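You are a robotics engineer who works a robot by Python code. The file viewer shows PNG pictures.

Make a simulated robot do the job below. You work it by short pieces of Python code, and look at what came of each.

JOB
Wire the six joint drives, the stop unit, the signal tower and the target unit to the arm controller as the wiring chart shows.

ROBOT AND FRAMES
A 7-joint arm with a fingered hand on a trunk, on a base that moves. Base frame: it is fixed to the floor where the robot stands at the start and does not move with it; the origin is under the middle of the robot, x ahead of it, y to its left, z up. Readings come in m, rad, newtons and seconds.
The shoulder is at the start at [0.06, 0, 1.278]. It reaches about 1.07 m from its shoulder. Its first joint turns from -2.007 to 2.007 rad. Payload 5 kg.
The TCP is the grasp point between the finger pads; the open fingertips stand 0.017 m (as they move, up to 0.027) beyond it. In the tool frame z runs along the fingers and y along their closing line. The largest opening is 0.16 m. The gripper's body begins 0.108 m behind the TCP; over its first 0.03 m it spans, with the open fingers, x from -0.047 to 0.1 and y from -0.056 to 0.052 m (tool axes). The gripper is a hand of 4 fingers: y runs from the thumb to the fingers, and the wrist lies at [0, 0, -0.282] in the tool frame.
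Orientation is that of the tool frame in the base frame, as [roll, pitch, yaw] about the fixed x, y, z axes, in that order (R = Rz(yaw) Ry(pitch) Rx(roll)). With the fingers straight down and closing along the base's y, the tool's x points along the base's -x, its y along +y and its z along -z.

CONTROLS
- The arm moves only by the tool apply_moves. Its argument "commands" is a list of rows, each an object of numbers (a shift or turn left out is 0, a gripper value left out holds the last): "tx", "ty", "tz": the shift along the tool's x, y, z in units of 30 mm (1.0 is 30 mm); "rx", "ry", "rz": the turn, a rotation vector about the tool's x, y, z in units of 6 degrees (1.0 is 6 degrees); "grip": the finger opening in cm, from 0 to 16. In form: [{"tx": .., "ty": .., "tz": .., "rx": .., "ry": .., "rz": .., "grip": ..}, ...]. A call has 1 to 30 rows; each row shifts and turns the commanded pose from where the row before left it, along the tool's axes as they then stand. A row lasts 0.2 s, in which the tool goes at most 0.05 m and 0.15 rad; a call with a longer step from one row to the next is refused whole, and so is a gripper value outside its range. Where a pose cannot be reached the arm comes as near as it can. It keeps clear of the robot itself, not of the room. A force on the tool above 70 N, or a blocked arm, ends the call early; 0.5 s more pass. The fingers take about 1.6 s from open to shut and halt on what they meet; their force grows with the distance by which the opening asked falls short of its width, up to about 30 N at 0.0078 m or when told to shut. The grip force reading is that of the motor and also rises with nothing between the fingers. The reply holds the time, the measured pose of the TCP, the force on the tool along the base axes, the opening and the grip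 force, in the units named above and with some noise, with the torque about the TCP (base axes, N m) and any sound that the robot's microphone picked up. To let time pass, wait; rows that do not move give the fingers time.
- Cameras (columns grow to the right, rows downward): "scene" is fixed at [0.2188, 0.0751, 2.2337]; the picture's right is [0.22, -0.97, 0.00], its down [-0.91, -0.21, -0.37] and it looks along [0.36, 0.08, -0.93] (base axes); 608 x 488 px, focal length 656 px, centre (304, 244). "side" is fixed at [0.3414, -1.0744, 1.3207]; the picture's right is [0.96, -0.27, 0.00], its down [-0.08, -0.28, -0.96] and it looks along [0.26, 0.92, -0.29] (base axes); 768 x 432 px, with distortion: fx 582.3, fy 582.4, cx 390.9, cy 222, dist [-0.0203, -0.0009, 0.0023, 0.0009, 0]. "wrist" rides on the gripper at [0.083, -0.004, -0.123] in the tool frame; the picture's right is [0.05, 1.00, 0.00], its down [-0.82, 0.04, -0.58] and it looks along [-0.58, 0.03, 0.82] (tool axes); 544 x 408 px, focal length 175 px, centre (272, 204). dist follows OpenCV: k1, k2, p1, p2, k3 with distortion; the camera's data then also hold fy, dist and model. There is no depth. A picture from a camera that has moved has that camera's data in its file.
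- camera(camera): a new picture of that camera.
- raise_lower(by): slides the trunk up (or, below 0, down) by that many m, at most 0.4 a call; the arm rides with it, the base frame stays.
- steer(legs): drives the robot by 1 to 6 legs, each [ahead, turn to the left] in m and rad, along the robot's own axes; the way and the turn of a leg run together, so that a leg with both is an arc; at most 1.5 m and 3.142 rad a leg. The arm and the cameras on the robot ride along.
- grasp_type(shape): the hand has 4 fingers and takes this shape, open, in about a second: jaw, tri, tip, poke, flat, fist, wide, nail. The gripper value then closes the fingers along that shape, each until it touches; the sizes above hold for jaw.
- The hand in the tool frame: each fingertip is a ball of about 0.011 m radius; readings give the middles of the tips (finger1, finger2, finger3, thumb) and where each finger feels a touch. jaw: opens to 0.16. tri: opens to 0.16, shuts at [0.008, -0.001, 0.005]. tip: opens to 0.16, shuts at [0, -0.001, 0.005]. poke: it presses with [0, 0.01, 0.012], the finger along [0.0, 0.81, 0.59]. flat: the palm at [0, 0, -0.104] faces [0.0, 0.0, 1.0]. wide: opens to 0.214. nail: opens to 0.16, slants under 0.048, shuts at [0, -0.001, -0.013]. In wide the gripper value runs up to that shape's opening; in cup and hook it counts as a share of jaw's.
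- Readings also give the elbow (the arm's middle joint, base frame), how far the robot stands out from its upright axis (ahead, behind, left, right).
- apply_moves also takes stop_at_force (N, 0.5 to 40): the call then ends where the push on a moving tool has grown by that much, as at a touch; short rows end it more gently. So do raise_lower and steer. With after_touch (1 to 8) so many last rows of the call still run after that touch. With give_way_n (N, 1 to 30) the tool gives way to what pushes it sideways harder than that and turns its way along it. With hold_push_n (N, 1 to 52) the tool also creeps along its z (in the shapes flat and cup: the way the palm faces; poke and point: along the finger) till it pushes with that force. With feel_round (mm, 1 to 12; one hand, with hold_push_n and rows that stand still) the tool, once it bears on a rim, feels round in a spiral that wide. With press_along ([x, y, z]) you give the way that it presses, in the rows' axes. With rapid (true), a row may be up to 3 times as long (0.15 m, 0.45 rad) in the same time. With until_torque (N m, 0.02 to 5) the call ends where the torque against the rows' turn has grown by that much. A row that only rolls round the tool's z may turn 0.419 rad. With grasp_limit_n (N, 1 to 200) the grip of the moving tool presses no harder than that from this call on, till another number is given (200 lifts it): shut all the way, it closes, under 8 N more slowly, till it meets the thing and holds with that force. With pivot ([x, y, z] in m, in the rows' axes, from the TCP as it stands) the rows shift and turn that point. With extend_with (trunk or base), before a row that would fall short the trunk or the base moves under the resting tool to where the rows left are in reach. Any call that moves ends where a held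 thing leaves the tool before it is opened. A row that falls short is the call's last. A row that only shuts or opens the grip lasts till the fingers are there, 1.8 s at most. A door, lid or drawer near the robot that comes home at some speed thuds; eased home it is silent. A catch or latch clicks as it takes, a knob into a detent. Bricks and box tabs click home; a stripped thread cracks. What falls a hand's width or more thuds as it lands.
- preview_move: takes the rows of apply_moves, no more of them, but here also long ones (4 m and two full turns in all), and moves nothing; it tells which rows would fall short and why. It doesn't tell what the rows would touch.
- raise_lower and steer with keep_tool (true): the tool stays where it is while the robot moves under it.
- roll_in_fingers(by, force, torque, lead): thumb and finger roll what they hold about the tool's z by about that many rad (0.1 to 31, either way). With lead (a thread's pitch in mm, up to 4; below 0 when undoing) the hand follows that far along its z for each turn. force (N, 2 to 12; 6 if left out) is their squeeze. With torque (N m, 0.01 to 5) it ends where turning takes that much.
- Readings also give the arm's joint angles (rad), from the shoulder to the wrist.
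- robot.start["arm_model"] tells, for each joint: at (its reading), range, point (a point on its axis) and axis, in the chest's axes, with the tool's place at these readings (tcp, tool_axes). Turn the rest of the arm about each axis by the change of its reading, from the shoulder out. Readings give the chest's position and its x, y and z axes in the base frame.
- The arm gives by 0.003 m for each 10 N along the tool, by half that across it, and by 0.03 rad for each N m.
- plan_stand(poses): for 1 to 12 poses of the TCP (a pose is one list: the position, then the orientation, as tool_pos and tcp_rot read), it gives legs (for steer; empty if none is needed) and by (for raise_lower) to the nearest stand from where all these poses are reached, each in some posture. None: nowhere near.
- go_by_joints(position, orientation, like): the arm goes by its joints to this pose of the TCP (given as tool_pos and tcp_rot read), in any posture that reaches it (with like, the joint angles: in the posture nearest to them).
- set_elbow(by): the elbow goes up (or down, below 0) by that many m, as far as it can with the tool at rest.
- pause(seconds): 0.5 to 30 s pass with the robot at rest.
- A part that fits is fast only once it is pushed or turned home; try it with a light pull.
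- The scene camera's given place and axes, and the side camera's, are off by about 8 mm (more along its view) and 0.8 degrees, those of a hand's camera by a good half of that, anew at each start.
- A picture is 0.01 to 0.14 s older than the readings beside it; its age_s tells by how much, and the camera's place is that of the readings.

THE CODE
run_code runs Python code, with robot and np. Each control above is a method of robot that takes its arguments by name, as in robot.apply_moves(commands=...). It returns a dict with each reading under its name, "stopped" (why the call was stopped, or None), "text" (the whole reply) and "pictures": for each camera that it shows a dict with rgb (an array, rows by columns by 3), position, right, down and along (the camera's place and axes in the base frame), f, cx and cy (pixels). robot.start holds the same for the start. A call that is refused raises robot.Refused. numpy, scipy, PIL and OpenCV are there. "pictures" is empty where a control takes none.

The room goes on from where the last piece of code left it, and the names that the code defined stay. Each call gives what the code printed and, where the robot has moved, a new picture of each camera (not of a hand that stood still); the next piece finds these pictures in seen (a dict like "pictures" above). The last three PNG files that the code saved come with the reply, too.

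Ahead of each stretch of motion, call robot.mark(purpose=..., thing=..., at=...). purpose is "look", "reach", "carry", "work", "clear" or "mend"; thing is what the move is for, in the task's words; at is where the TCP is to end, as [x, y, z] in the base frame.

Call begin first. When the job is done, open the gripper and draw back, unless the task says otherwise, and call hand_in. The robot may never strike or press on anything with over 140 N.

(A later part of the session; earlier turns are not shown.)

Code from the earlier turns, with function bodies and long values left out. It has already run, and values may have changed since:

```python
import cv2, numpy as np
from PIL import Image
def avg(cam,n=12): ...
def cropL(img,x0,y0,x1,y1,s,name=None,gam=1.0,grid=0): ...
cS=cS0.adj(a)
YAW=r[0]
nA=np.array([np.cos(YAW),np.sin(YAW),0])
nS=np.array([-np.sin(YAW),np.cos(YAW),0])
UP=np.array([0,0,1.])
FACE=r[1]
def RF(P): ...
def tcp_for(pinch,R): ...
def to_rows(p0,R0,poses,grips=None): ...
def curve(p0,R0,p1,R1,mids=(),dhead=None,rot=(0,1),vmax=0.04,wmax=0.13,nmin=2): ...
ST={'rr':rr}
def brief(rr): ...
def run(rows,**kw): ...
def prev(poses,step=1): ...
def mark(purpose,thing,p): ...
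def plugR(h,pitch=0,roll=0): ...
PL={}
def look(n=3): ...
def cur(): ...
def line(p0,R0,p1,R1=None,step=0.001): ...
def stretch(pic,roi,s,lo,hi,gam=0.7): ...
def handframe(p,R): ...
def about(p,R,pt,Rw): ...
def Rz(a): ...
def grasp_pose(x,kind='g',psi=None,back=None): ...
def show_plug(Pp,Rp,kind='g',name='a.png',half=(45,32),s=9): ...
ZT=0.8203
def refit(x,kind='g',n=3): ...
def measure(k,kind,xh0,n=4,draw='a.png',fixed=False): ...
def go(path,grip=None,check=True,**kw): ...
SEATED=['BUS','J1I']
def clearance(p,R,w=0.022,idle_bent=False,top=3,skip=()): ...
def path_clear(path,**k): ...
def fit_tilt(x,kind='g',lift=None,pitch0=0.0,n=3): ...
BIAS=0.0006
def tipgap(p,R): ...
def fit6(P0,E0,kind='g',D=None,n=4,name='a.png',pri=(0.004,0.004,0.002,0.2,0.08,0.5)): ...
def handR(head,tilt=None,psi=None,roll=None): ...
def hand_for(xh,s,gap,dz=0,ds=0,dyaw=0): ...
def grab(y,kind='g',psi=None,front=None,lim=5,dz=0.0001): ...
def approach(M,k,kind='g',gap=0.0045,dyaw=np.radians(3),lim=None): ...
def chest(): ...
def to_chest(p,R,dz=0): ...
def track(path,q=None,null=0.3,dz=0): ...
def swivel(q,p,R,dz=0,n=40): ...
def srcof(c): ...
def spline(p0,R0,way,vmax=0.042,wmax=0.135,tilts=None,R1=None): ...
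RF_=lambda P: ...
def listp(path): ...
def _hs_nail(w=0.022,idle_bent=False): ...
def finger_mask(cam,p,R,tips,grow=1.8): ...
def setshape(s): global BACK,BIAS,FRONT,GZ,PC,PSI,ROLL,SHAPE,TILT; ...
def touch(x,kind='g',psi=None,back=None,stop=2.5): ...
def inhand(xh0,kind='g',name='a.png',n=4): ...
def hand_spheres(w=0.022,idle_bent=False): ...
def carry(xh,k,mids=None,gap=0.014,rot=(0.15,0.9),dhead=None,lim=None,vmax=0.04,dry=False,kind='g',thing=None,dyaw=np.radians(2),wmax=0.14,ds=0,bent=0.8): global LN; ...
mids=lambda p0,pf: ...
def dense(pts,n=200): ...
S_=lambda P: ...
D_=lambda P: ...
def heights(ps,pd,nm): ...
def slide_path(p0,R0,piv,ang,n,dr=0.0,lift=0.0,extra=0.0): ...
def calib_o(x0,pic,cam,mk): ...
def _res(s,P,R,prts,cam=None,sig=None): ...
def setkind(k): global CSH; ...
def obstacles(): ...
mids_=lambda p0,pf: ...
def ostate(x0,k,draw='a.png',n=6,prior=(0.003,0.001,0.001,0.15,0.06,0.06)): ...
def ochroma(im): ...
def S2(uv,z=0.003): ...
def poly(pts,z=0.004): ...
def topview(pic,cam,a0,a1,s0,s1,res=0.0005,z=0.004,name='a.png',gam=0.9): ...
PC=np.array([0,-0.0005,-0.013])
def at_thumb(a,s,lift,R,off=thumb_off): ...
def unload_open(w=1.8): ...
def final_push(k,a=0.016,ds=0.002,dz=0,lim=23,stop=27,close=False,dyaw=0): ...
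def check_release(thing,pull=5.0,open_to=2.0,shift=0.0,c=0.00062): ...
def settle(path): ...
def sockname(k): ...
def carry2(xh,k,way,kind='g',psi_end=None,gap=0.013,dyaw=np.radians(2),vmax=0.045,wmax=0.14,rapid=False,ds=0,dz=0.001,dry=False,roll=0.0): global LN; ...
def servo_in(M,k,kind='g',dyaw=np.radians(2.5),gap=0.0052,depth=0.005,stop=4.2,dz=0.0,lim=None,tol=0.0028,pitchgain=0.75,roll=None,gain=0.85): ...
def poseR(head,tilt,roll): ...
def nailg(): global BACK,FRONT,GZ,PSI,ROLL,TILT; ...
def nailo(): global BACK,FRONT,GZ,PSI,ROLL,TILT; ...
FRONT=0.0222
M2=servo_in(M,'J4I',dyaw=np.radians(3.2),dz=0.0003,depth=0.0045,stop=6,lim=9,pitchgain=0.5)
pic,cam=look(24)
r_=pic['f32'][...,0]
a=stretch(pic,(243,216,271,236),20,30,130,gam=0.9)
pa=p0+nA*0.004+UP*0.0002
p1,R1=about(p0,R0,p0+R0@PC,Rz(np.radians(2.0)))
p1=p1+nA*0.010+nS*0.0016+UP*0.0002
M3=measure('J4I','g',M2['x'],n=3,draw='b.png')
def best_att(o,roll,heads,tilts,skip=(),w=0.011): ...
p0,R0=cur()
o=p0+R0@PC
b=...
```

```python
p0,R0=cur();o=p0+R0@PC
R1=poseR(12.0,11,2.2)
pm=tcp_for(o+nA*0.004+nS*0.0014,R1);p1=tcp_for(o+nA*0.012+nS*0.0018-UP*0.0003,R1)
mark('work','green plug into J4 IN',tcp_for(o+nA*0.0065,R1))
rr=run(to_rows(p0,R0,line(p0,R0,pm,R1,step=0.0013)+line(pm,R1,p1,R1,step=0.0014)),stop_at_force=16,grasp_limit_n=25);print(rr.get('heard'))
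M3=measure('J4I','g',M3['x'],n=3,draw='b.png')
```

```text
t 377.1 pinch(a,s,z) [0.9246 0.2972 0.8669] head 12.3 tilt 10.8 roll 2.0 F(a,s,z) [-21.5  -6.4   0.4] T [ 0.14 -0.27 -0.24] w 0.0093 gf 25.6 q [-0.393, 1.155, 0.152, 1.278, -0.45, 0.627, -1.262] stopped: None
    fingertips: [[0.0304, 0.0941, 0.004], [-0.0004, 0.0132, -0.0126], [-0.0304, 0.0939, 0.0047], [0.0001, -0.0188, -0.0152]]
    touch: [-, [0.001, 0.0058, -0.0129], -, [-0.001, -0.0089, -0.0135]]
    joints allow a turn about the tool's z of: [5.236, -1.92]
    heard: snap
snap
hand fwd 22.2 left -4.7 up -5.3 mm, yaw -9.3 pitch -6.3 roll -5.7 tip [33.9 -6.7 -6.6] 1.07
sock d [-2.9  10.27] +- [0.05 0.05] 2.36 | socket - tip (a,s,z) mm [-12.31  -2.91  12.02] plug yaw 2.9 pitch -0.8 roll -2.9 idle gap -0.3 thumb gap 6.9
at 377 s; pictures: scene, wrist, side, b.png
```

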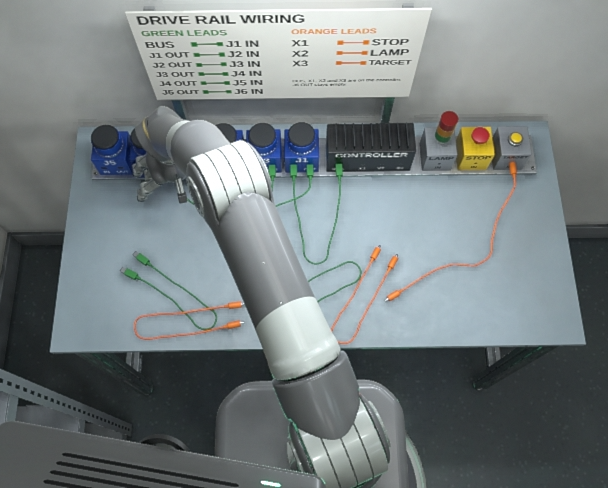

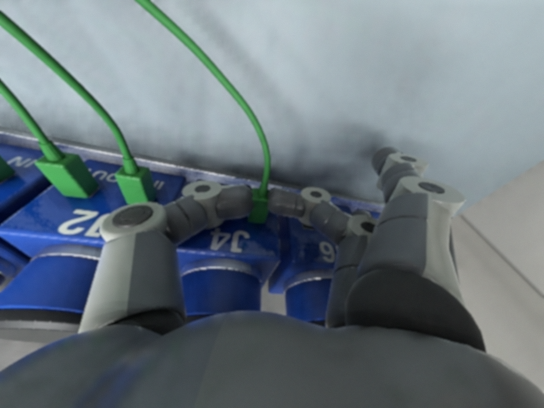

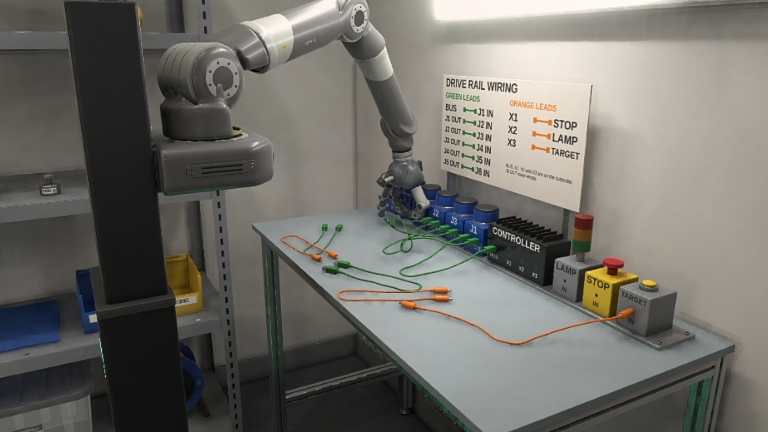

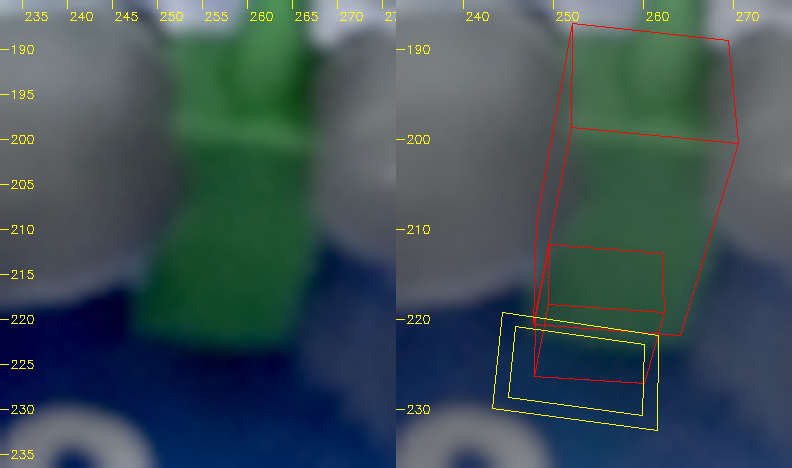

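```python
ok=check_release('green lead in J4 IN',pull=5.0,open_to=2.2,shift=-0.0003,c=0.00052);print(ok)
if ok: SEATED.append('J4I')
print({k:(RF(np.r_[v[:2],ZT])[:2],np.degrees(v[2]-YAW).round(1)) for k,v in PL.items()})
setshape('tip');setkind('g')
p0,R0=cur();pg,Rg=grasp_pose(PL['gE1'],'g')
path=curve(p0,R0,pg+UP*0.04,Rg,mids=[p0+UP*0.07-nA*0.035,pg+UP*0.10],vmax=0.045,rot=(0.15,0.95),wmax=0.145)+[(pg,Rg)]
prev(path);print(track(path)[-1].round(2))
nailg()
```

```text
t 377.9 pinch(a,s,z) [0.9232 0.2959 0.8683] head 12.4 tilt 11.0 roll 1.9 F(a,s,z) [ 1.   0.8 -1.7] T [ 0.04  0.07 -0.11] w 0.0085 gf 24.9 q [-0.393, 1.14, 0.148, 1.307, -0.45, 0.602, -1.251] stopped: None
    fingertips: [[0.0304, 0.0941, 0.004], [-0.0004, 0.0132, -0.0126], [-0.0304, 0.0939, 0.0047], [0.0001, -0.0188, -0.0152]]
    touch: [-, [0.0004, 0.006, -0.0122], -, [-0.0011, -0.0094, -0.0127]]
    joints allow a turn about the tool's z of: [5.236, -2.094]
pull 1.0 N, moved 2.0 mm
NOT HELD
False
{'gA1': (array([ 0.855 , -0.4767]), np.float64(10.6)), 'gA2': (array([ 0.8463, -0.4331]), np.float64(10.9)), 'gB1': (array([ 0.8501, -0.2982]), np.float64(-100.8)), 'gB2': (array([ 0.8068, -0.2906]), np.float64(-99.9)), 'gC1': (array([ 0.7064, -0.2633]), np.float64(88.2)), 'gC2': (array([ 0.6619, -0.2611]), np.float64(85.2)), 'gD1': (array([ 0.7999, -0.0146]), np.float64(-97.6)), 'gD2': (array([ 0.7563, -0.0087]), np.float64(-97.8)), 'gE1': (array([0.6197, 0.094 ]), np.float64(118.9)), 'gE2': (array([0.5811, 0.0729]), np.float64(118.8)), 'gF1': (array([0.7338, 0.3773]), np.float64(53.3)), 'gF2': (array([0.6991, 0.4011]), np.float64(62.4)), 'oA1': (array([ 0.6401, -0.3449]), np.float64(118.6)), 'oA2': (array([ 0.5987, -0.3776]), np.float64(145.8)), 'oB1': (array([ 0.7403, -0.1496]), np.float64(-28.7)), 'oB2':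 (array([ 0.718 , -0.1874]), np.float64(-30.7)), 'oC1': (array([0.6241, 0.1662]), np.float64(-83.5)), 'oC2': (array([0.5805, 0.1671]), np.float64(-77.5))}
every row is in reach
fingertips at the last pose, as now bent (base frame): [[0.558, 0.136, 0.829], [0.582, 0.217, 0.853], [0.509, 0.169, 0.842], [0.599, 0.243, 0.855]]
[-0.04  0.84  0.15  2.27  0.4   0.18 -4.23]
at 378 s; pictures: scene, wrist, side
```

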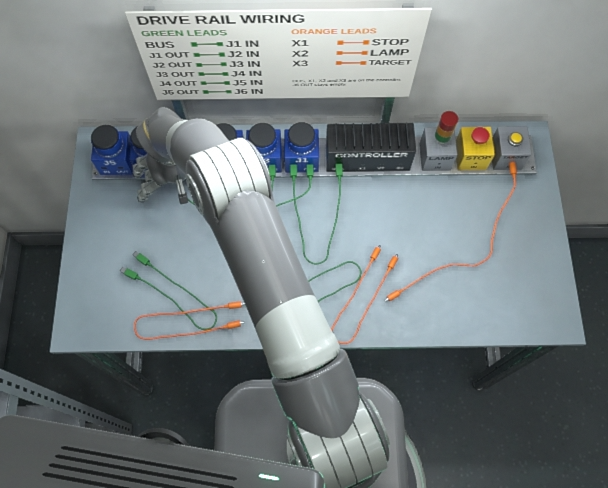

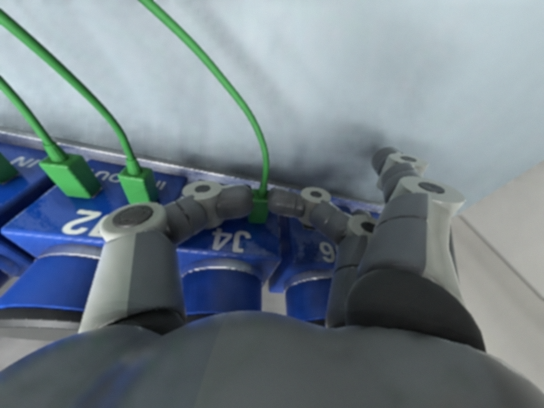

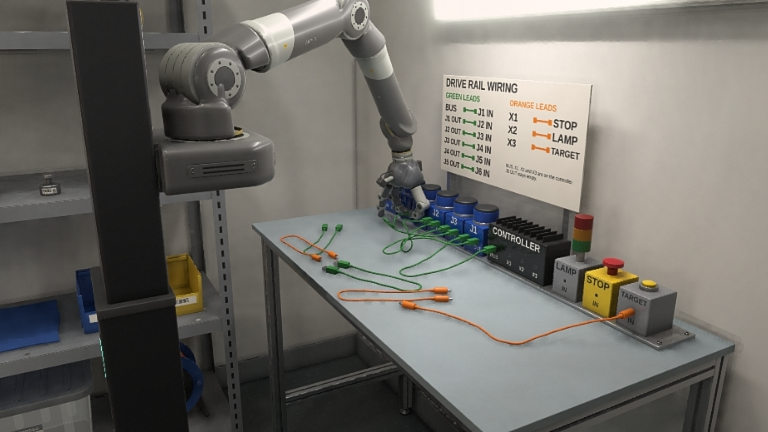

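```python
ok=check_release('green lead in J4 IN',pull=5.5,open_to=2.2,shift=-0.0003);print(ok)
if ok: SEATED.append('J4I')
pS=avg('scene',12);topview(pS,cS,0.52,0.96,-0.05,0.55)
```

```text
t 378.6 pinch(a,s,z) [0.9229 0.2956 0.8686] head 12.7 tilt 11.0 roll 2.0 F(a,s,z) [ 8.7  0.9 -3.6] T [ 0.04  0.16 -0.05] w 0.0082 gf 25.7 q [-0.393, 1.136, 0.15, 1.311, -0.452, 0.602, -1.251] stopped: None
    fingertips: [[0.0304, 0.0941, 0.004], [-0.0004, 0.0132, -0.0126], [-0.0304, 0.0939, 0.0047], [0.0001, -0.0188, -0.0152]]
    touch: [-, [0.0014, 0.0062, -0.0125], -, [-0.0016, -0.0084, -0.013]]
    joints allow a turn about the tool's z of: [5.236, -2.094]
pull 8.7 N, moved -0.3 mm
t 380.2 pinch(a,s,z) [0.9216 0.2958 0.868 ] head 12.8 tilt 11.1 roll 2.0 F(a,s,z) [ 0.5 -0.2  0.3] T [-0.    0.03  0.01] w 0.0227 gf 0.1 q [-0.393, 1.138, 0.15, 1.311, -0.452, 0.604, -1.255] stopped: None
    fingertips: [[0.0301, 0.1233, -0.0143], [-0.0003, 0.0223, -0.0125], [-0.0297, 0.1242, -0.0135], [-0.0005, -0.0231, -0.0142]]
    joints allow a turn about the tool's z of: [5.236, -2.094]
True
at 380 s; pictures: scene, wrist, side, a.png
```

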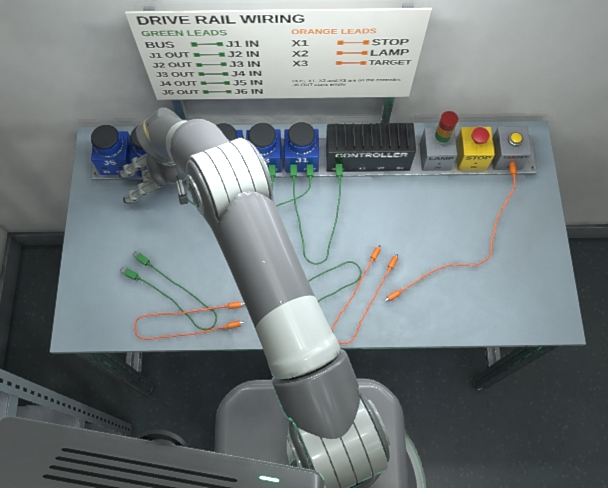

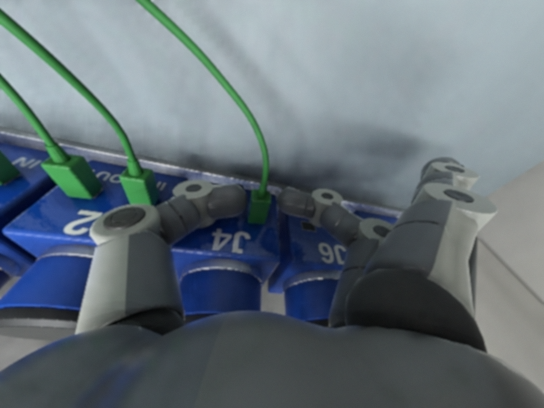

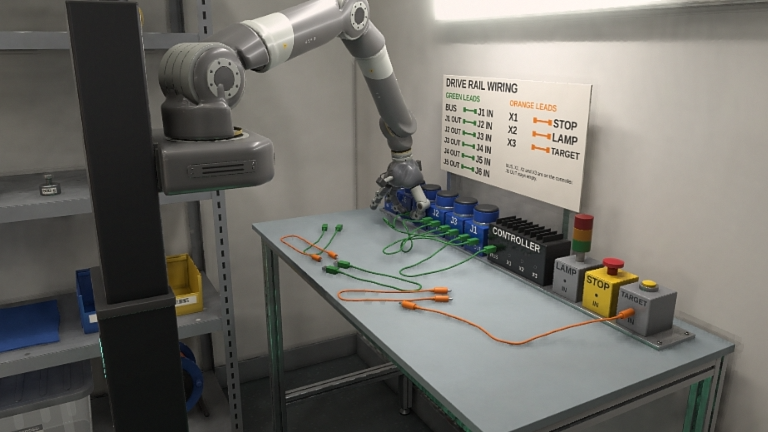

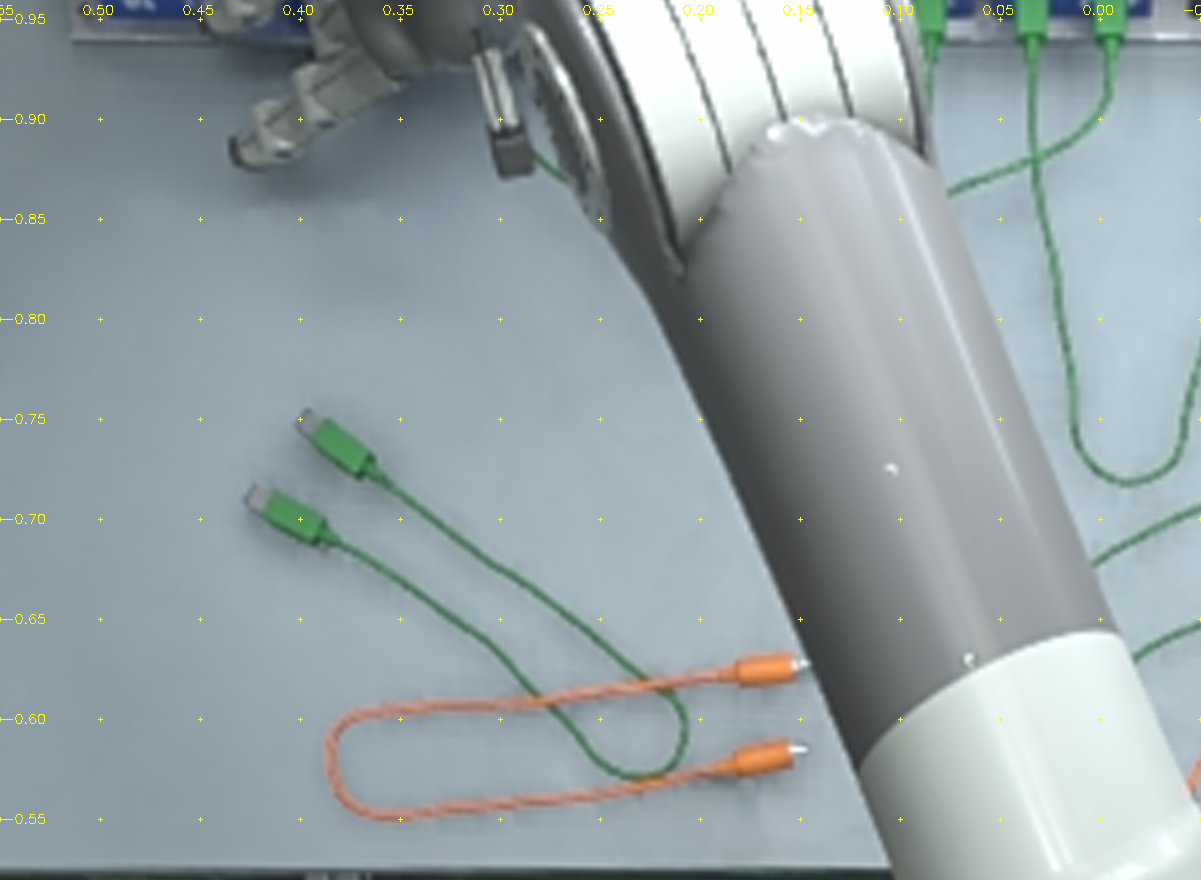

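```python
p0,R0=cur()
setshape('tip');setkind('g');xe1=PL['gE1'].copy();pg,Rg=grasp_pose(xe1,'g');nailg()
mark('reach','green lead to J4 OUT',pg)
path=curve(p0,R0,pg+UP*0.045,Rg,mids=[p0+UP*0.07-nA*0.04,pg+UP*0.10],vmax=0.045,rot=(0.2,0.97),wmax=0.145)
print(path_clear(path[1:],w=0.022,skip=('J4I',)))
rr=go(path)
rr=robot.grasp_type(shape='tip');ST['rr']=rr;setshape('tip');setkind('g');brief(rr)
xe1,Pp=refit(xe1[:3],'g');xe2,_=refit(PL['gE2'][:3],'g');y,_=fit_tilt(xe1,'g');show_plug(*ST['plug'])
```

```text
(31.3, 'thumbk1', 'plug J2I')
t 384.3 pinch(a,s,z) [0.6257 0.087  0.8986] head 132.5 tilt 12.0 roll -0.8 F(a,s,z) [0.1 0.3 0.6] T [ 0.04  0.02 -0.01] w 0.0227 gf 0.1 q [0.476, 0.892, 0.693, 2.311, -1.173, 0.469, -2.923] stopped: None
    fingertips: [[0.0303, 0.1248, -0.0148], [-0.0003, 0.0223, -0.0125], [-0.0305, 0.1248, -0.0145], [-0.0005, -0.0231, -0.0142]]
    joints allow a turn about the tool's z of: [6.283, -0.175]
t 385.2 pinch(a,s,z) [0.6232 0.0892 0.8809] head 132.4 tilt 12.0 roll -0.8 F(a,s,z) [ 0.9  0.2 -0.5] T [-0.03  0.02 -0.01] w 0.1592 gf 0.0 q [0.476, 0.89, 0.693, 2.311, -1.173, 0.469, -2.922] stopped: None
    fingertips: [[0.0303, 0.1248, -0.0148], [-0.0002, 0.0876, 0.0069], [-0.0305, 0.1248, -0.0145], [0.0004, -0.0898, 0.005]]
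plug [0.6202 0.0924] head 122.1 err 0.91 front rel pinch [ 17.7  -2.6 -54. ]
plug [0.5806 0.0724] head 118.5 err 0.96 front rel pinch [ 29.4  39.3 -53.3]
plug [0.6203 0.0923 0.8203] head 121.7 pitch 0.7 roll -0.9 | rel. hand yaw -10.6 along 17.7 across 0.7 up -53.5 err 0.54
at 385 s; pictures: scene, wrist, side, a.png
```

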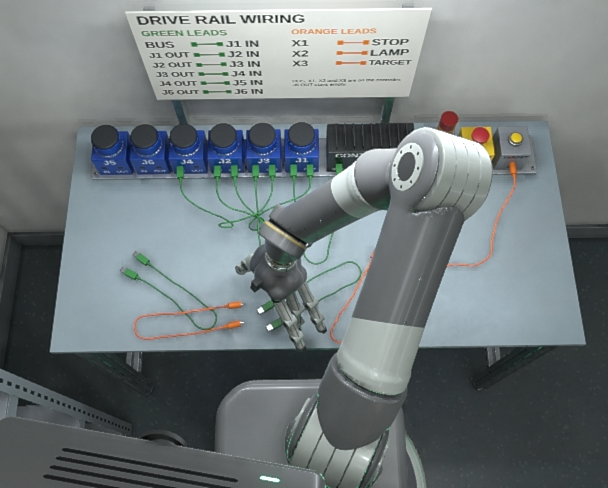

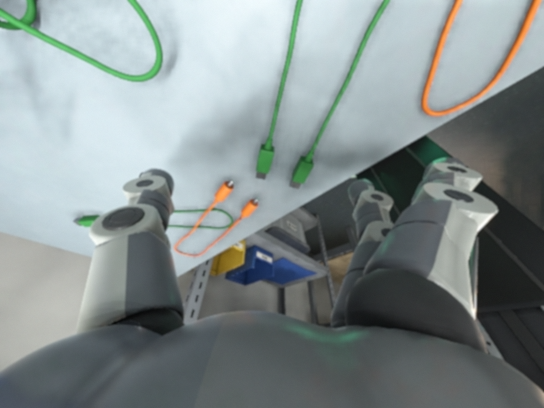

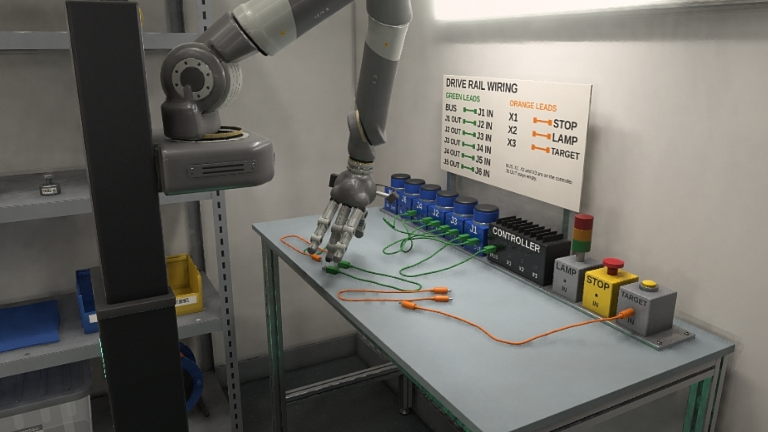

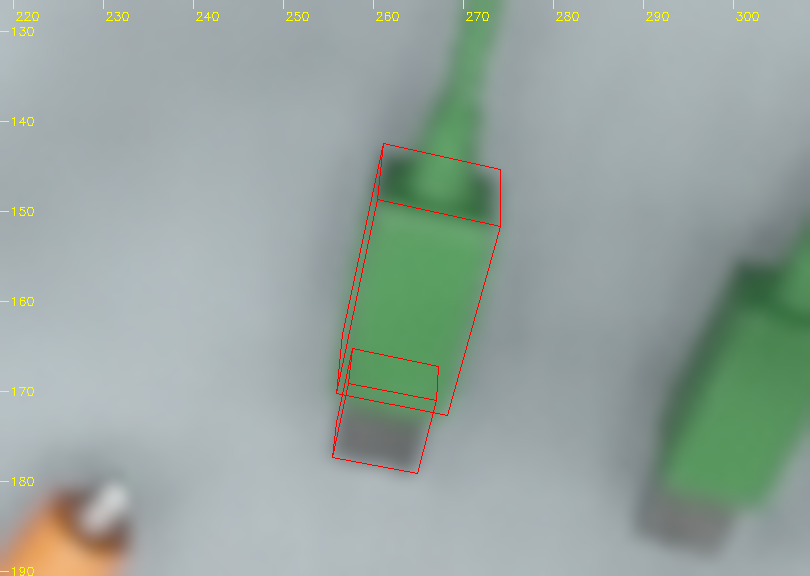

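```python
def down(x,kind='g',w=2.3,psi=None,back=None,h0=0.028):
    pg,Rg=grasp_pose(x,kind,psi,back);p0,R0=cur()
    if ST['rr']['gripper_width']>0.05:
        ps=line(p0,R0,pg+UP*h0,Rg,step=max(0.001,np.linalg.norm(pg+UP*h0-p0)/7));ps+=curve(*ps[-1],pg+UP*0.004,Rg,vmax=0.008)
    else: ps=curve(p0,R0,pg+UP*0.004,Rg,vmax=0.012)
    rows=to_rows(p0,R0,ps,[w]*len(ps));t=robot.preview_move(commands=rows)['text']
    if not t.startswith('every'): print(t);return None
    run(rows);x,_=refit(x[:3],kind);return fit_tilt(x,kind)[0]
y=down(xe1,'g',w=2.15,psi=np.radians(12.5))
if y is not None:
    xh0=grab(y,'g',psi=np.radians(12.5),lim=5,dz=0.0)
    if xh0 is not None: xh=inhand(xh0,'g')
```

```text
t 388.1 pinch(a,s,z) [0.6248 0.0857 0.838 ] head 134.9 tilt 12.0 roll -0.6 F(a,s,z) [0.2 0.1 0. ] T [ 0.01 -0.04  0.02] w 0.0201 gf 0.1 q [0.41, 0.984, 0.604, 2.257, -1.278, 0.428, -2.869] stopped: None
    fingertips: [[0.0297, 0.1228, -0.013], [-0.0001, 0.011, 0.0025], [-0.0299, 0.1208, -0.0115], [-0.0001, -0.0209, 0.0014]]
    touch: [-, [0.0031, 0.0046, 0.0091], -, [-0.0003, -0.0121, 0.0099]]
    joints allow a turn about the tool's z of: [6.283, -0.175]
plug [0.6238 0.0939] head 124.1 err 1.00 front rel pinch [ 20.7  -7.8 -12.2]
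plug [0.624  0.0937 0.8203] head 124.3 pitch 1.0 roll -0.5 | rel. hand yaw -10.5 along 21.5 across -4.0 up -11.7 err 0.80
t 389.8 pinch(a,s,z) [0.6285 0.089  0.8355] head 136.5 tilt 12.0 roll -0.6 F(a,s,z) [-0.1 -0.2  2.1] T [-0.06 -0.02 -0.01] w 0.0216 gf 0.0 q [0.403, 1.0, 0.607, 2.238, -1.279, 0.443, -2.904] stopped: stopped in row 6: the force on the tool changed by as much as was asked; the commanded pose now lies on the row's line, as far along as the tool got
    fingertips: [[0.0305, 0.1228, -0.0139], [0.0, 0.0208, 0.006], [-0.0299, 0.1235, -0.0143], [0.0001, -0.0246, 0.0045]]
    touch: [-, -, -, [0.008, -0.0276, 0.0189]]
    joints allow a turn about the tool's z of: [6.283, -0.175]
    stopped in row 6: the force on the tool changed by as much as was asked; the commanded pose now lies on the row's line, as far along as the tool got
plug [0.6231 0.0938 0.8204] head 124.5 pitch 0.8 roll -1.4 | rel. hand yaw -11.9 along 21.7 across 0.8 up -8.4 err 0.70
t 391.3 pinch(a,s,z) [0.6263 0.0886 0.8346] head 137.1 tilt 12.0 roll -0.6 F(a,s,z) [-0.2 -0.7  0. ] T [-0.   -0.05  0.  ] w 0.0115 gf 3.4 q [0.403, 0.998, 0.606, 2.243, -1.283, 0.442, -2.908] stopped: None
    mean force: [-0.16, 0.52, 0.36]
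    fingertips: [[0.0295, 0.1092, -0.0025], [0.0002, 0.018, 0.006], [-0.03, 0.1119, -0.0045], [-0.0001, -0.018, 0.0044]]
    touch: [-, [0.0011, 0.008, 0.0063], -, [-0.0002, -0.0083, 0.0071]]
    joints allow a turn about the tool's z of: [6.283, 0.0]
in hand fwd 20.5 left -3.6 up -7.9 mm, yaw -10.2 pitch 2.1 roll 0.7 tip [32.3 -5.7 -7.4] err 1.05
at 391 s; pictures: scene, wrist, side, a.png
```

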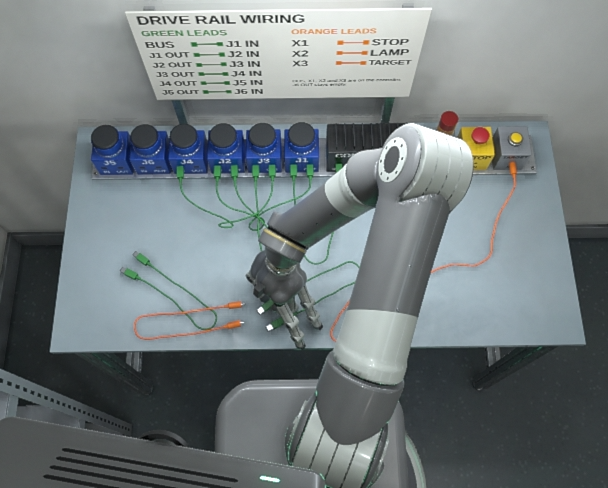

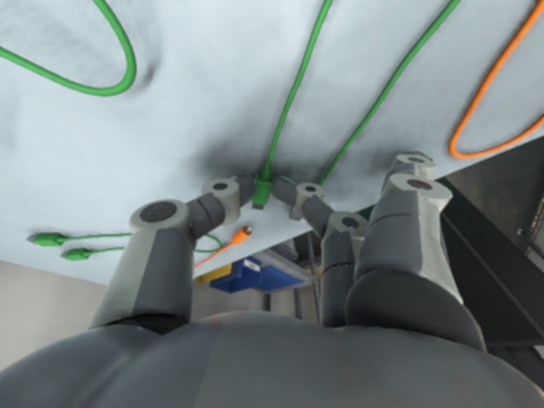

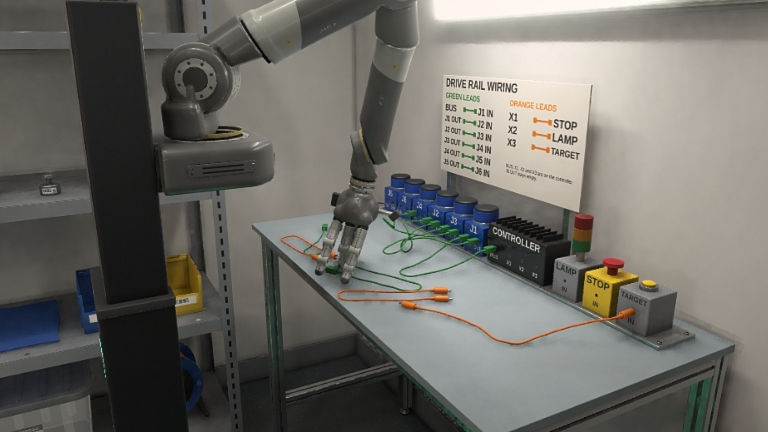

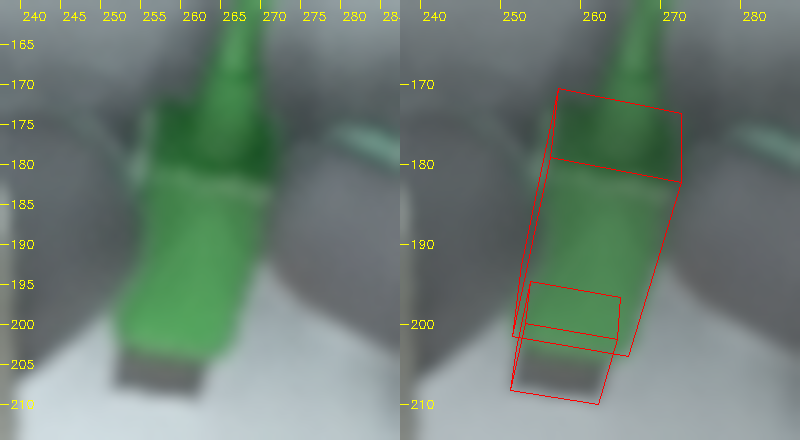

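```python
mark('mend','green lead to J4 OUT',ST['p'])
rr=run([dict(grip=1.9)],grasp_limit_n=200)
y,xq=fit_tilt(y,'g')
p0,R0=cur();o,Fh=handframe(p0,R0);Rp=plugR(xq[3]);q=Rp.T@xq[:3]
d=Fh@(Rp[:,0]*(q[0]-FRONT)+Rp[:,1]*(q[1]+BIAS));d[2]=0.0002;print(d*1000)
rr=run(to_rows(p0,R0,[(p0+d,R0)])+[dict(grip=0.0),dict()],grasp_limit_n=5)
xh=inhand(xh,'g')
```

```text
t 392.2 pinch(a,s,z) [0.6264 0.0887 0.8346] head 137.1 tilt 12.0 roll -0.6 F(a,s,z) [-0.5 -0.5 -0.3] T [-0.04 -0.01  0.01] w 0.017 gf 0.0 q [0.403, 0.998, 0.606, 2.243, -1.283, 0.442, -2.908] stopped: None
    mean force: [0.03, 0.13, 0.48]
    fingertips: [[0.0295, 0.1092, -0.0025], [-0.0002, 0.0207, 0.0078], [-0.03, 0.1119, -0.0045], [0.0003, -0.0218, 0.0033]]
    joints allow a turn about the tool's z of: [6.283, 0.0]
plug [0.6229 0.0927 0.8203] head 125.3 pitch 0.8 roll -1.5 | rel. hand yaw -11.7 along 20.6 across 0.2 up -8.1 err 0.71
[ 0.0422 -1.0498  0.2   ]
t 393.3 pinch(a,s,z) [0.6266 0.0867 0.8347] head 137.1 tilt 12.0 roll -0.6 F(a,s,z) [0.3 0.5 0.4] T [ 0.02 -0.04 -0.02] w 0.012 gf 4.2 q [0.407, 0.998, 0.606, 2.243, -1.283, 0.442, -2.909] stopped: None
    mean force: [0.19, -0.29, 0.8]
    fingertips: [[0.03, 0.1191, -0.0107], [-0.0006, 0.0155, 0.0065], [-0.0306, 0.1187, -0.0104], [0.0, -0.0188, 0.0038]]
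    touch: [-, [0.0013, 0.0069, 0.006], -, [-0.0007, -0.0091, 0.0064]]
    joints allow a turn about the tool's z of: [6.283, 0.0]
in hand fwd 21.6 left -3.6 up -8.4 mm, yaw -9.1 pitch 0.9 roll 0.3 tip [33.4 -5.5 -8.2] err 0.80
at 393 s; pictures: scene, wrist, side, a.png
```

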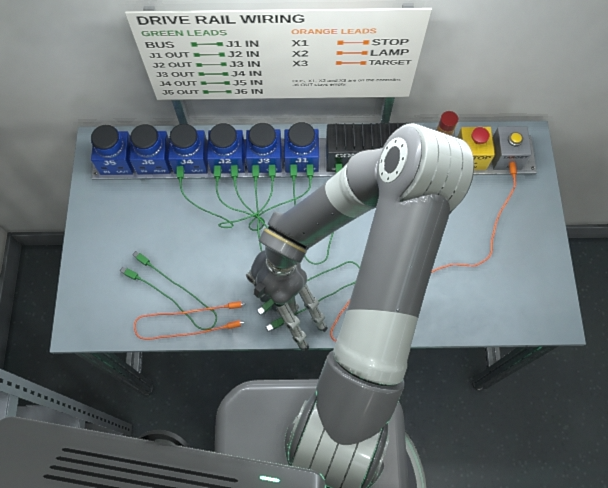

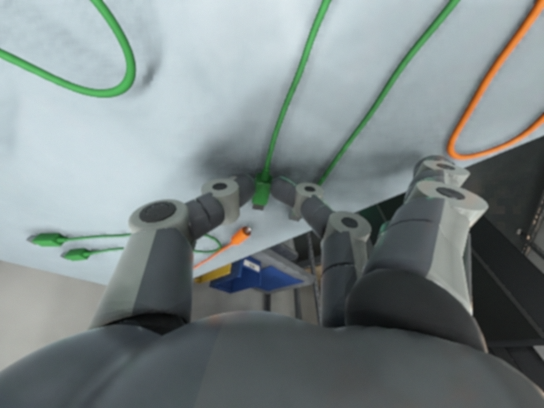

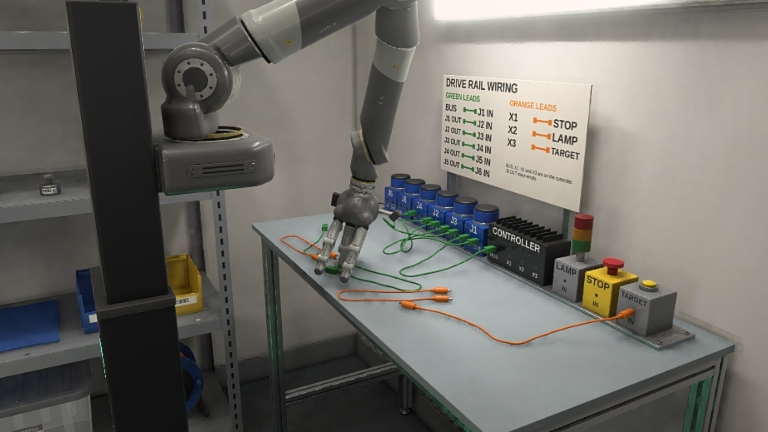

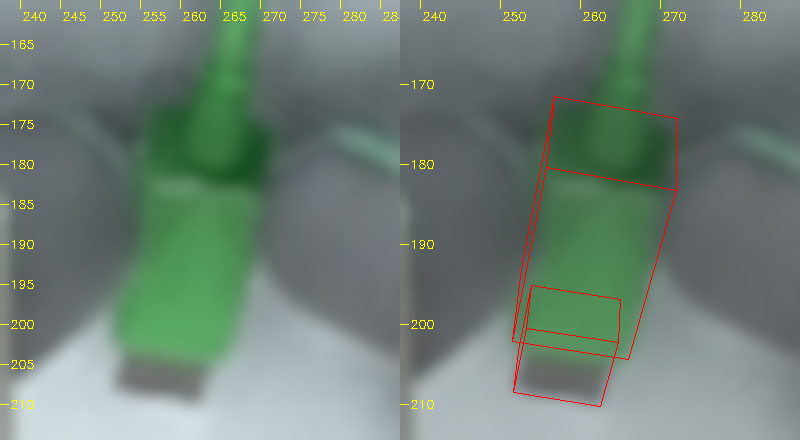

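```python
way=[(0.631,0.092,0.862,130),(0.70,0.165,0.892,85),(0.79,0.235,0.90,38),(0.862,0.256,0.89,None)]
M=carry2(xh,'J4O',way,psi_end=np.radians(8),dyaw=np.radians(2.5),gap=0.012,ds=-0.001,dz=0.0012,vmax=0.047,wmax=0.148)
```

```text
20 rows, clearance (13.9, 'finger', 'relief J4I')
t 397.8 pinch(a,s,z) [0.8998 0.2596 0.8734] head 10.7 tilt 11.1 roll -0.3 F(a,s,z) [-0.7 -0.2  0. ] T [ 0.    0.   -0.01] w 0.0116 gf 4.7 q [-0.344, 1.025, 0.18, 1.496, -0.592, 0.555, -1.089] stopped: None
    fingertips: [[0.0299, 0.0998, 0.0014], [-0.0006, 0.0155, 0.0065], [-0.0303, 0.1005, 0.0023], [0.0, -0.0188, 0.0038]]
    touch: [-, [0.0016, 0.0068, 0.0064], -, [-0.0014, -0.008, 0.0067]]
    joints allow a turn about the tool's z of: [5.411, -2.094]
hand fwd 21.9 left -3.3 up -9.4 mm, yaw -7.6 pitch -1.1 roll -0.9 tip [33.8 -4.8 -9.7] 0.82
sock d [-0.44 -0.32] +- [0.03 0.03] 1.06 | socket - tip (a,s,z) mm [13.52 -1.32  1.83] plug yaw 3.1 pitch -1.9 roll -1.2 idle gap 26.9 thumb gap 31.8
at 398 s; pictures: scene, wrist, side, a.png
```

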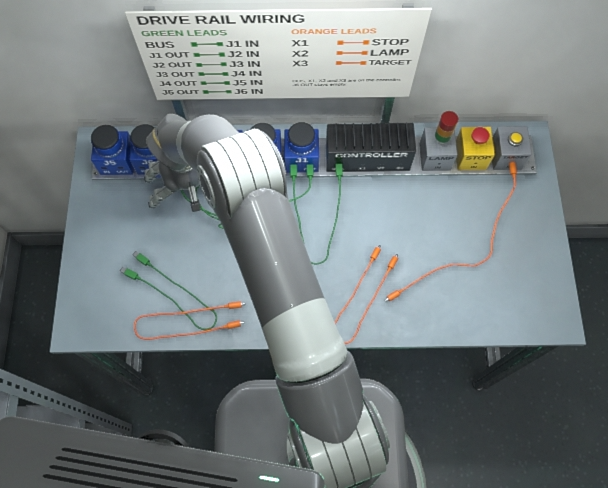

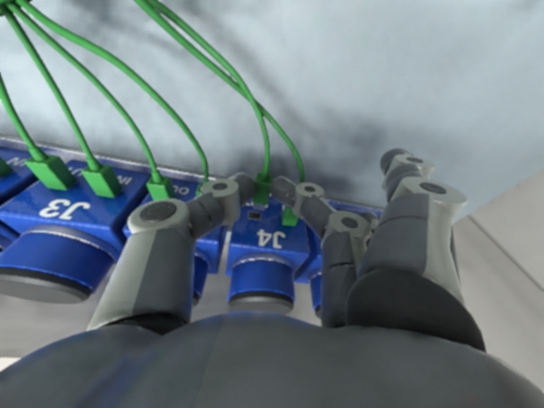

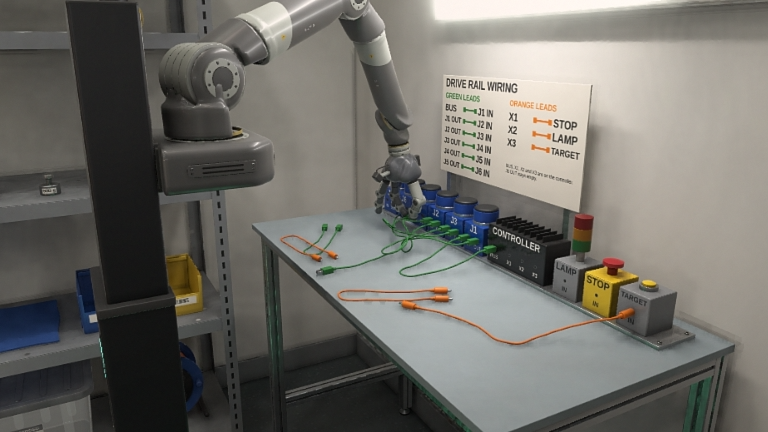

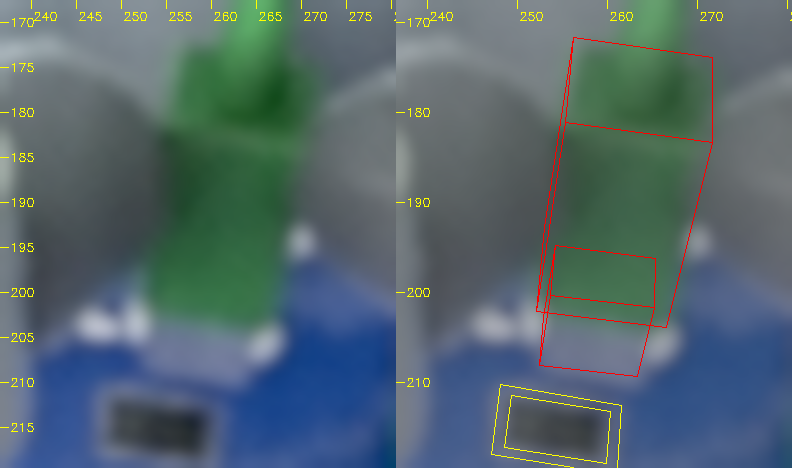

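```python
M2=servo_in(M,'J4O',dyaw=np.radians(2.8),dz=0.0001,depth=0.0038,stop=4.5,lim=6.5,pitchgain=0.8)
print(clearance(ST['p'],ST['R'],w=0.011,idle_bent=True))
```

```text
t 398.8 pinch(a,s,z) [0.9077 0.2574 0.875 ] head 10.2 tilt 12.7 roll 0.9 F(a,s,z) [-0.1  0.1 -0.3] T [0.01 0.01 0.02] w 0.0118 gf 4.5 q [-0.333, 1.021, 0.178, 1.504, -0.585, 0.513, -1.072] stopped: None
    fingertips: [[0.0299, 0.0998, 0.0014], [-0.0006, 0.0155, 0.0065], [-0.0303, 0.1005, 0.0023], [0.0001, -0.0176, 0.0038]]
    touch: [-, [0.0013, 0.0069, 0.0056], -, [-0.0006, -0.0079, 0.0065]]
    joints allow a turn about the tool's z of: [5.411, -2.269]
hand fwd 21.4 left -3.0 up -8.7 mm, yaw -7.9 pitch 0.4 roll -1.2 tip [33.3 -4.7 -8.7] 0.85
sock d [-0.48 -0.25] +- [0.08 0.09] 1.22 | socket - tip (a,s,z) mm [ 6.65  0.6  -1.59] plug yaw 2.3 pitch 0.9 roll -0.4 idle gap 19.0 thumb gap 25.0
t 401.0 pinch(a,s,z) [0.9158 0.2587 0.8743] head 10.2 tilt 12.6 roll 0.9 F(a,s,z) [-2.  -1.8  0.3] T [-0.04  0.01 -0.01] w 0.0115 gf 6.5 q [-0.326, 1.038, 0.183, 1.47, -0.586, 0.532, -1.091] stopped: stopped in row 7: the force on the tool changed by as much as was asked; the commanded pose now lies on the row's line, as far along as the tool got
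    fingertips: [[0.03, 0.0946, 0.0038], [-0.0006, 0.0155, 0.0065], [-0.0298, 0.0963, 0.0036], [0.0001, -0.0176, 0.0038]]
    touch: [-, [0.0011, 0.0079, 0.0064], -, [-0.0011, -0.0079, 0.0068]]
    joints allow a turn about the tool's z of: [5.411, -2.094]
    stopped in row 7: the force on the tool changed by as much as was asked; the commanded pose now lies on the row's line, as far along as the tool got
hand fwd 21.0 left -3.2 up -8.7 mm, yaw -8.4 pitch -0.0 roll -2.4 tip [32.9 -4.9 -8.7] 0.95
sock d [0.17 0.06] +- [0.12 0.29] 0.81 | socket - tip (a,s,z) mm [-1.41  0.25 -0.68] plug yaw 1.7 pitch 0.6 roll -1.6 idle gap 10.0 thumb gap 16.7
[(6.4, 'finger', 'plug J4I'), (8.5, 'finger', 'relief J4I'), (9.1, 'idle_front', 'J6')]
at 401 s; pictures: scene, wrist, side, b.png
```

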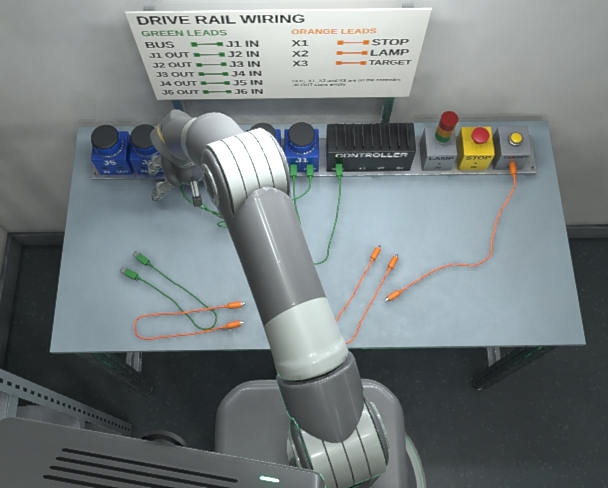

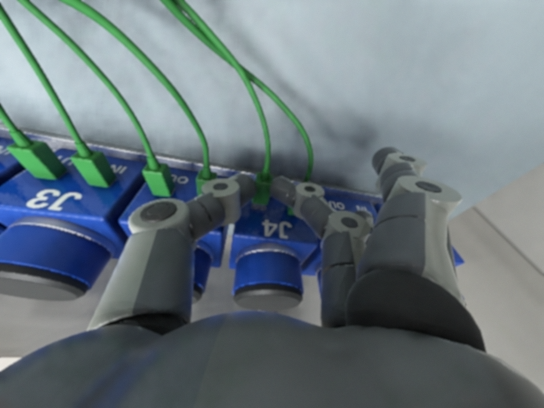

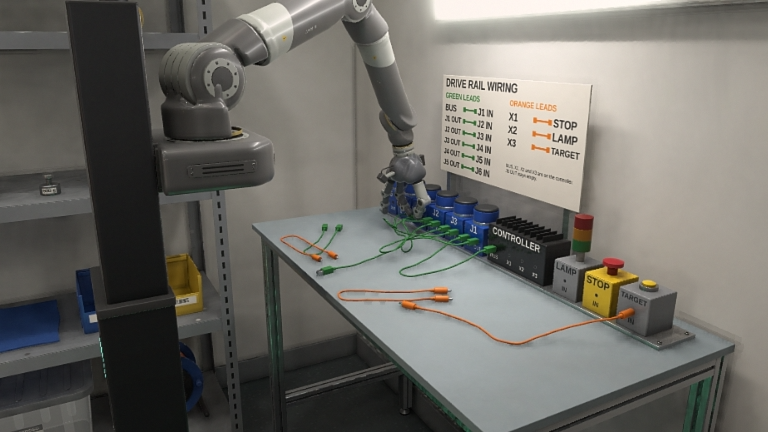

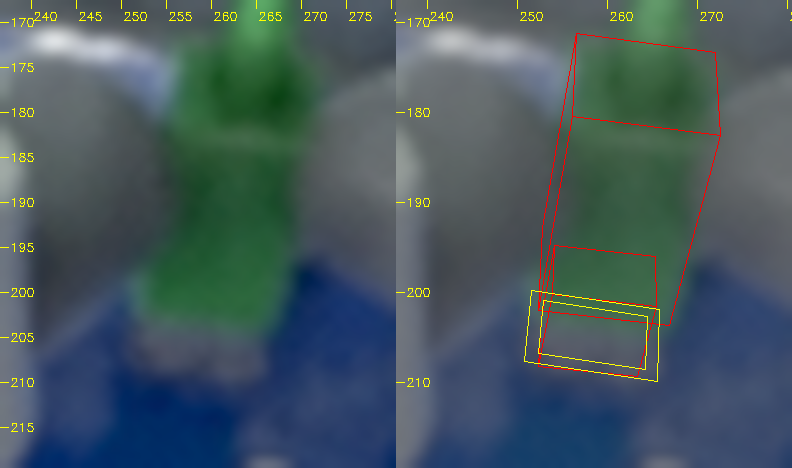

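```python
def firm(k,M,kind='g',a=0.008,ds=0.0006,dz=-0.0003,dyaw=1.0,lim=13,stop=10):
    p0,R0=cur();p1,R1=about(p0,R0,p0+R0@PC,Rz(np.radians(dyaw)));p1=p1+nA*a+nS*ds+UP*dz
    rr=run(to_rows(p0,R0,line(p0,R0,p1,R1,step=0.00125)),stop_at_force=stop,grasp_limit_n=lim)
    M=measure(k,kind,M['x'],n=2,draw='b.png');M['depth']=RF_(M['tip'])[0]-FACE;print('depth %.1f'%(M['depth']*1000),clearance(ST['p'],ST['R'],w=0.011,idle_bent=True));return M
M3=firm('J4O',M2)
if M3['depth']>0.004 and M3['x'][0]>0.0195:
    Fa=-RF(ST['rr']['contact_force'])[0]
    rr=final_push('J4O',a=0.0115-M3['depth']+(22-Fa)*0.00055,ds=0.0005,dz=-0.0006,dyaw=1.0,stop=float(28-Fa))
    pic,cam=look(3);Image.fromarray(stretch(pic,(235,160,290,215),9,10,190)).save('a.png')
```

```text
t 402.6 pinch(a,s,z) [0.9214 0.2579 0.8735] head 11.0 tilt 12.2 roll 0.6 F(a,s,z) [-9.  -2.3  1.8] T [-0.02  0.07 -0.03] w 0.0111 gf 13.0 q [-0.316, 1.052, 0.197, 1.442, -0.592, 0.56, -1.126] stopped: None
    fingertips: [[0.03, 0.0946, 0.0038], [0.0002, 0.0145, 0.0061], [-0.0299, 0.0951, 0.0041], [0.0, -0.0171, 0.0029]]
    touch: [-, [0.0013, 0.0075, 0.0058], -, [-0.0013, -0.008, 0.0051]]
    joints allow a turn about the tool's z of: [5.411, -2.094]
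hand fwd 20.1 left -3.3 up -8.1 mm, yaw -9.0 pitch 1.3 roll -2.7 tip [32.  -5.2 -7.8] 0.76
sock d [1.02 3.3 ] +- [0.44 0.5 ] 0.98 | socket - tip (a,s,z) mm [-5.89  1.68  2.74] plug yaw 1.9 pitch 1.5 roll -2.1 idle gap 5.6 thumb gap 11.2
depth 5.9 [(4.0, 'finger', 'plug J4I'), (5.1, 'idle_front', 'J6'), (8.2, 'finger', 'relief J4I')]
t 404.7 pinch(a,s,z) [0.9263 0.2578 0.8731] head 11.9 tilt 12.0 roll 0.7 F(a,s,z) [-22.9  -5.1   6.5] T [-0.05  0.08 -0.17] w 0.0108 gf 22.5 q [-0.302, 1.072, 0.211, 1.407, -0.597, 0.586, -1.164] stopped: None
    fingertips: [[0.03, 0.0946, 0.0038], [0.0002, 0.0145, 0.0061], [-0.0295, 0.0938, 0.004], [0.0, -0.0171, 0.0029]]
    touch: [-, [0.0012, 0.0095, 0.0056], -, [-0.0011, -0.007, 0.0048]]
    joints allow a turn about the tool's z of: [5.411, -2.094]
    heard: snap
heard snap
at 405 s; pictures: scene, wrist, side, b.png, a.png
```

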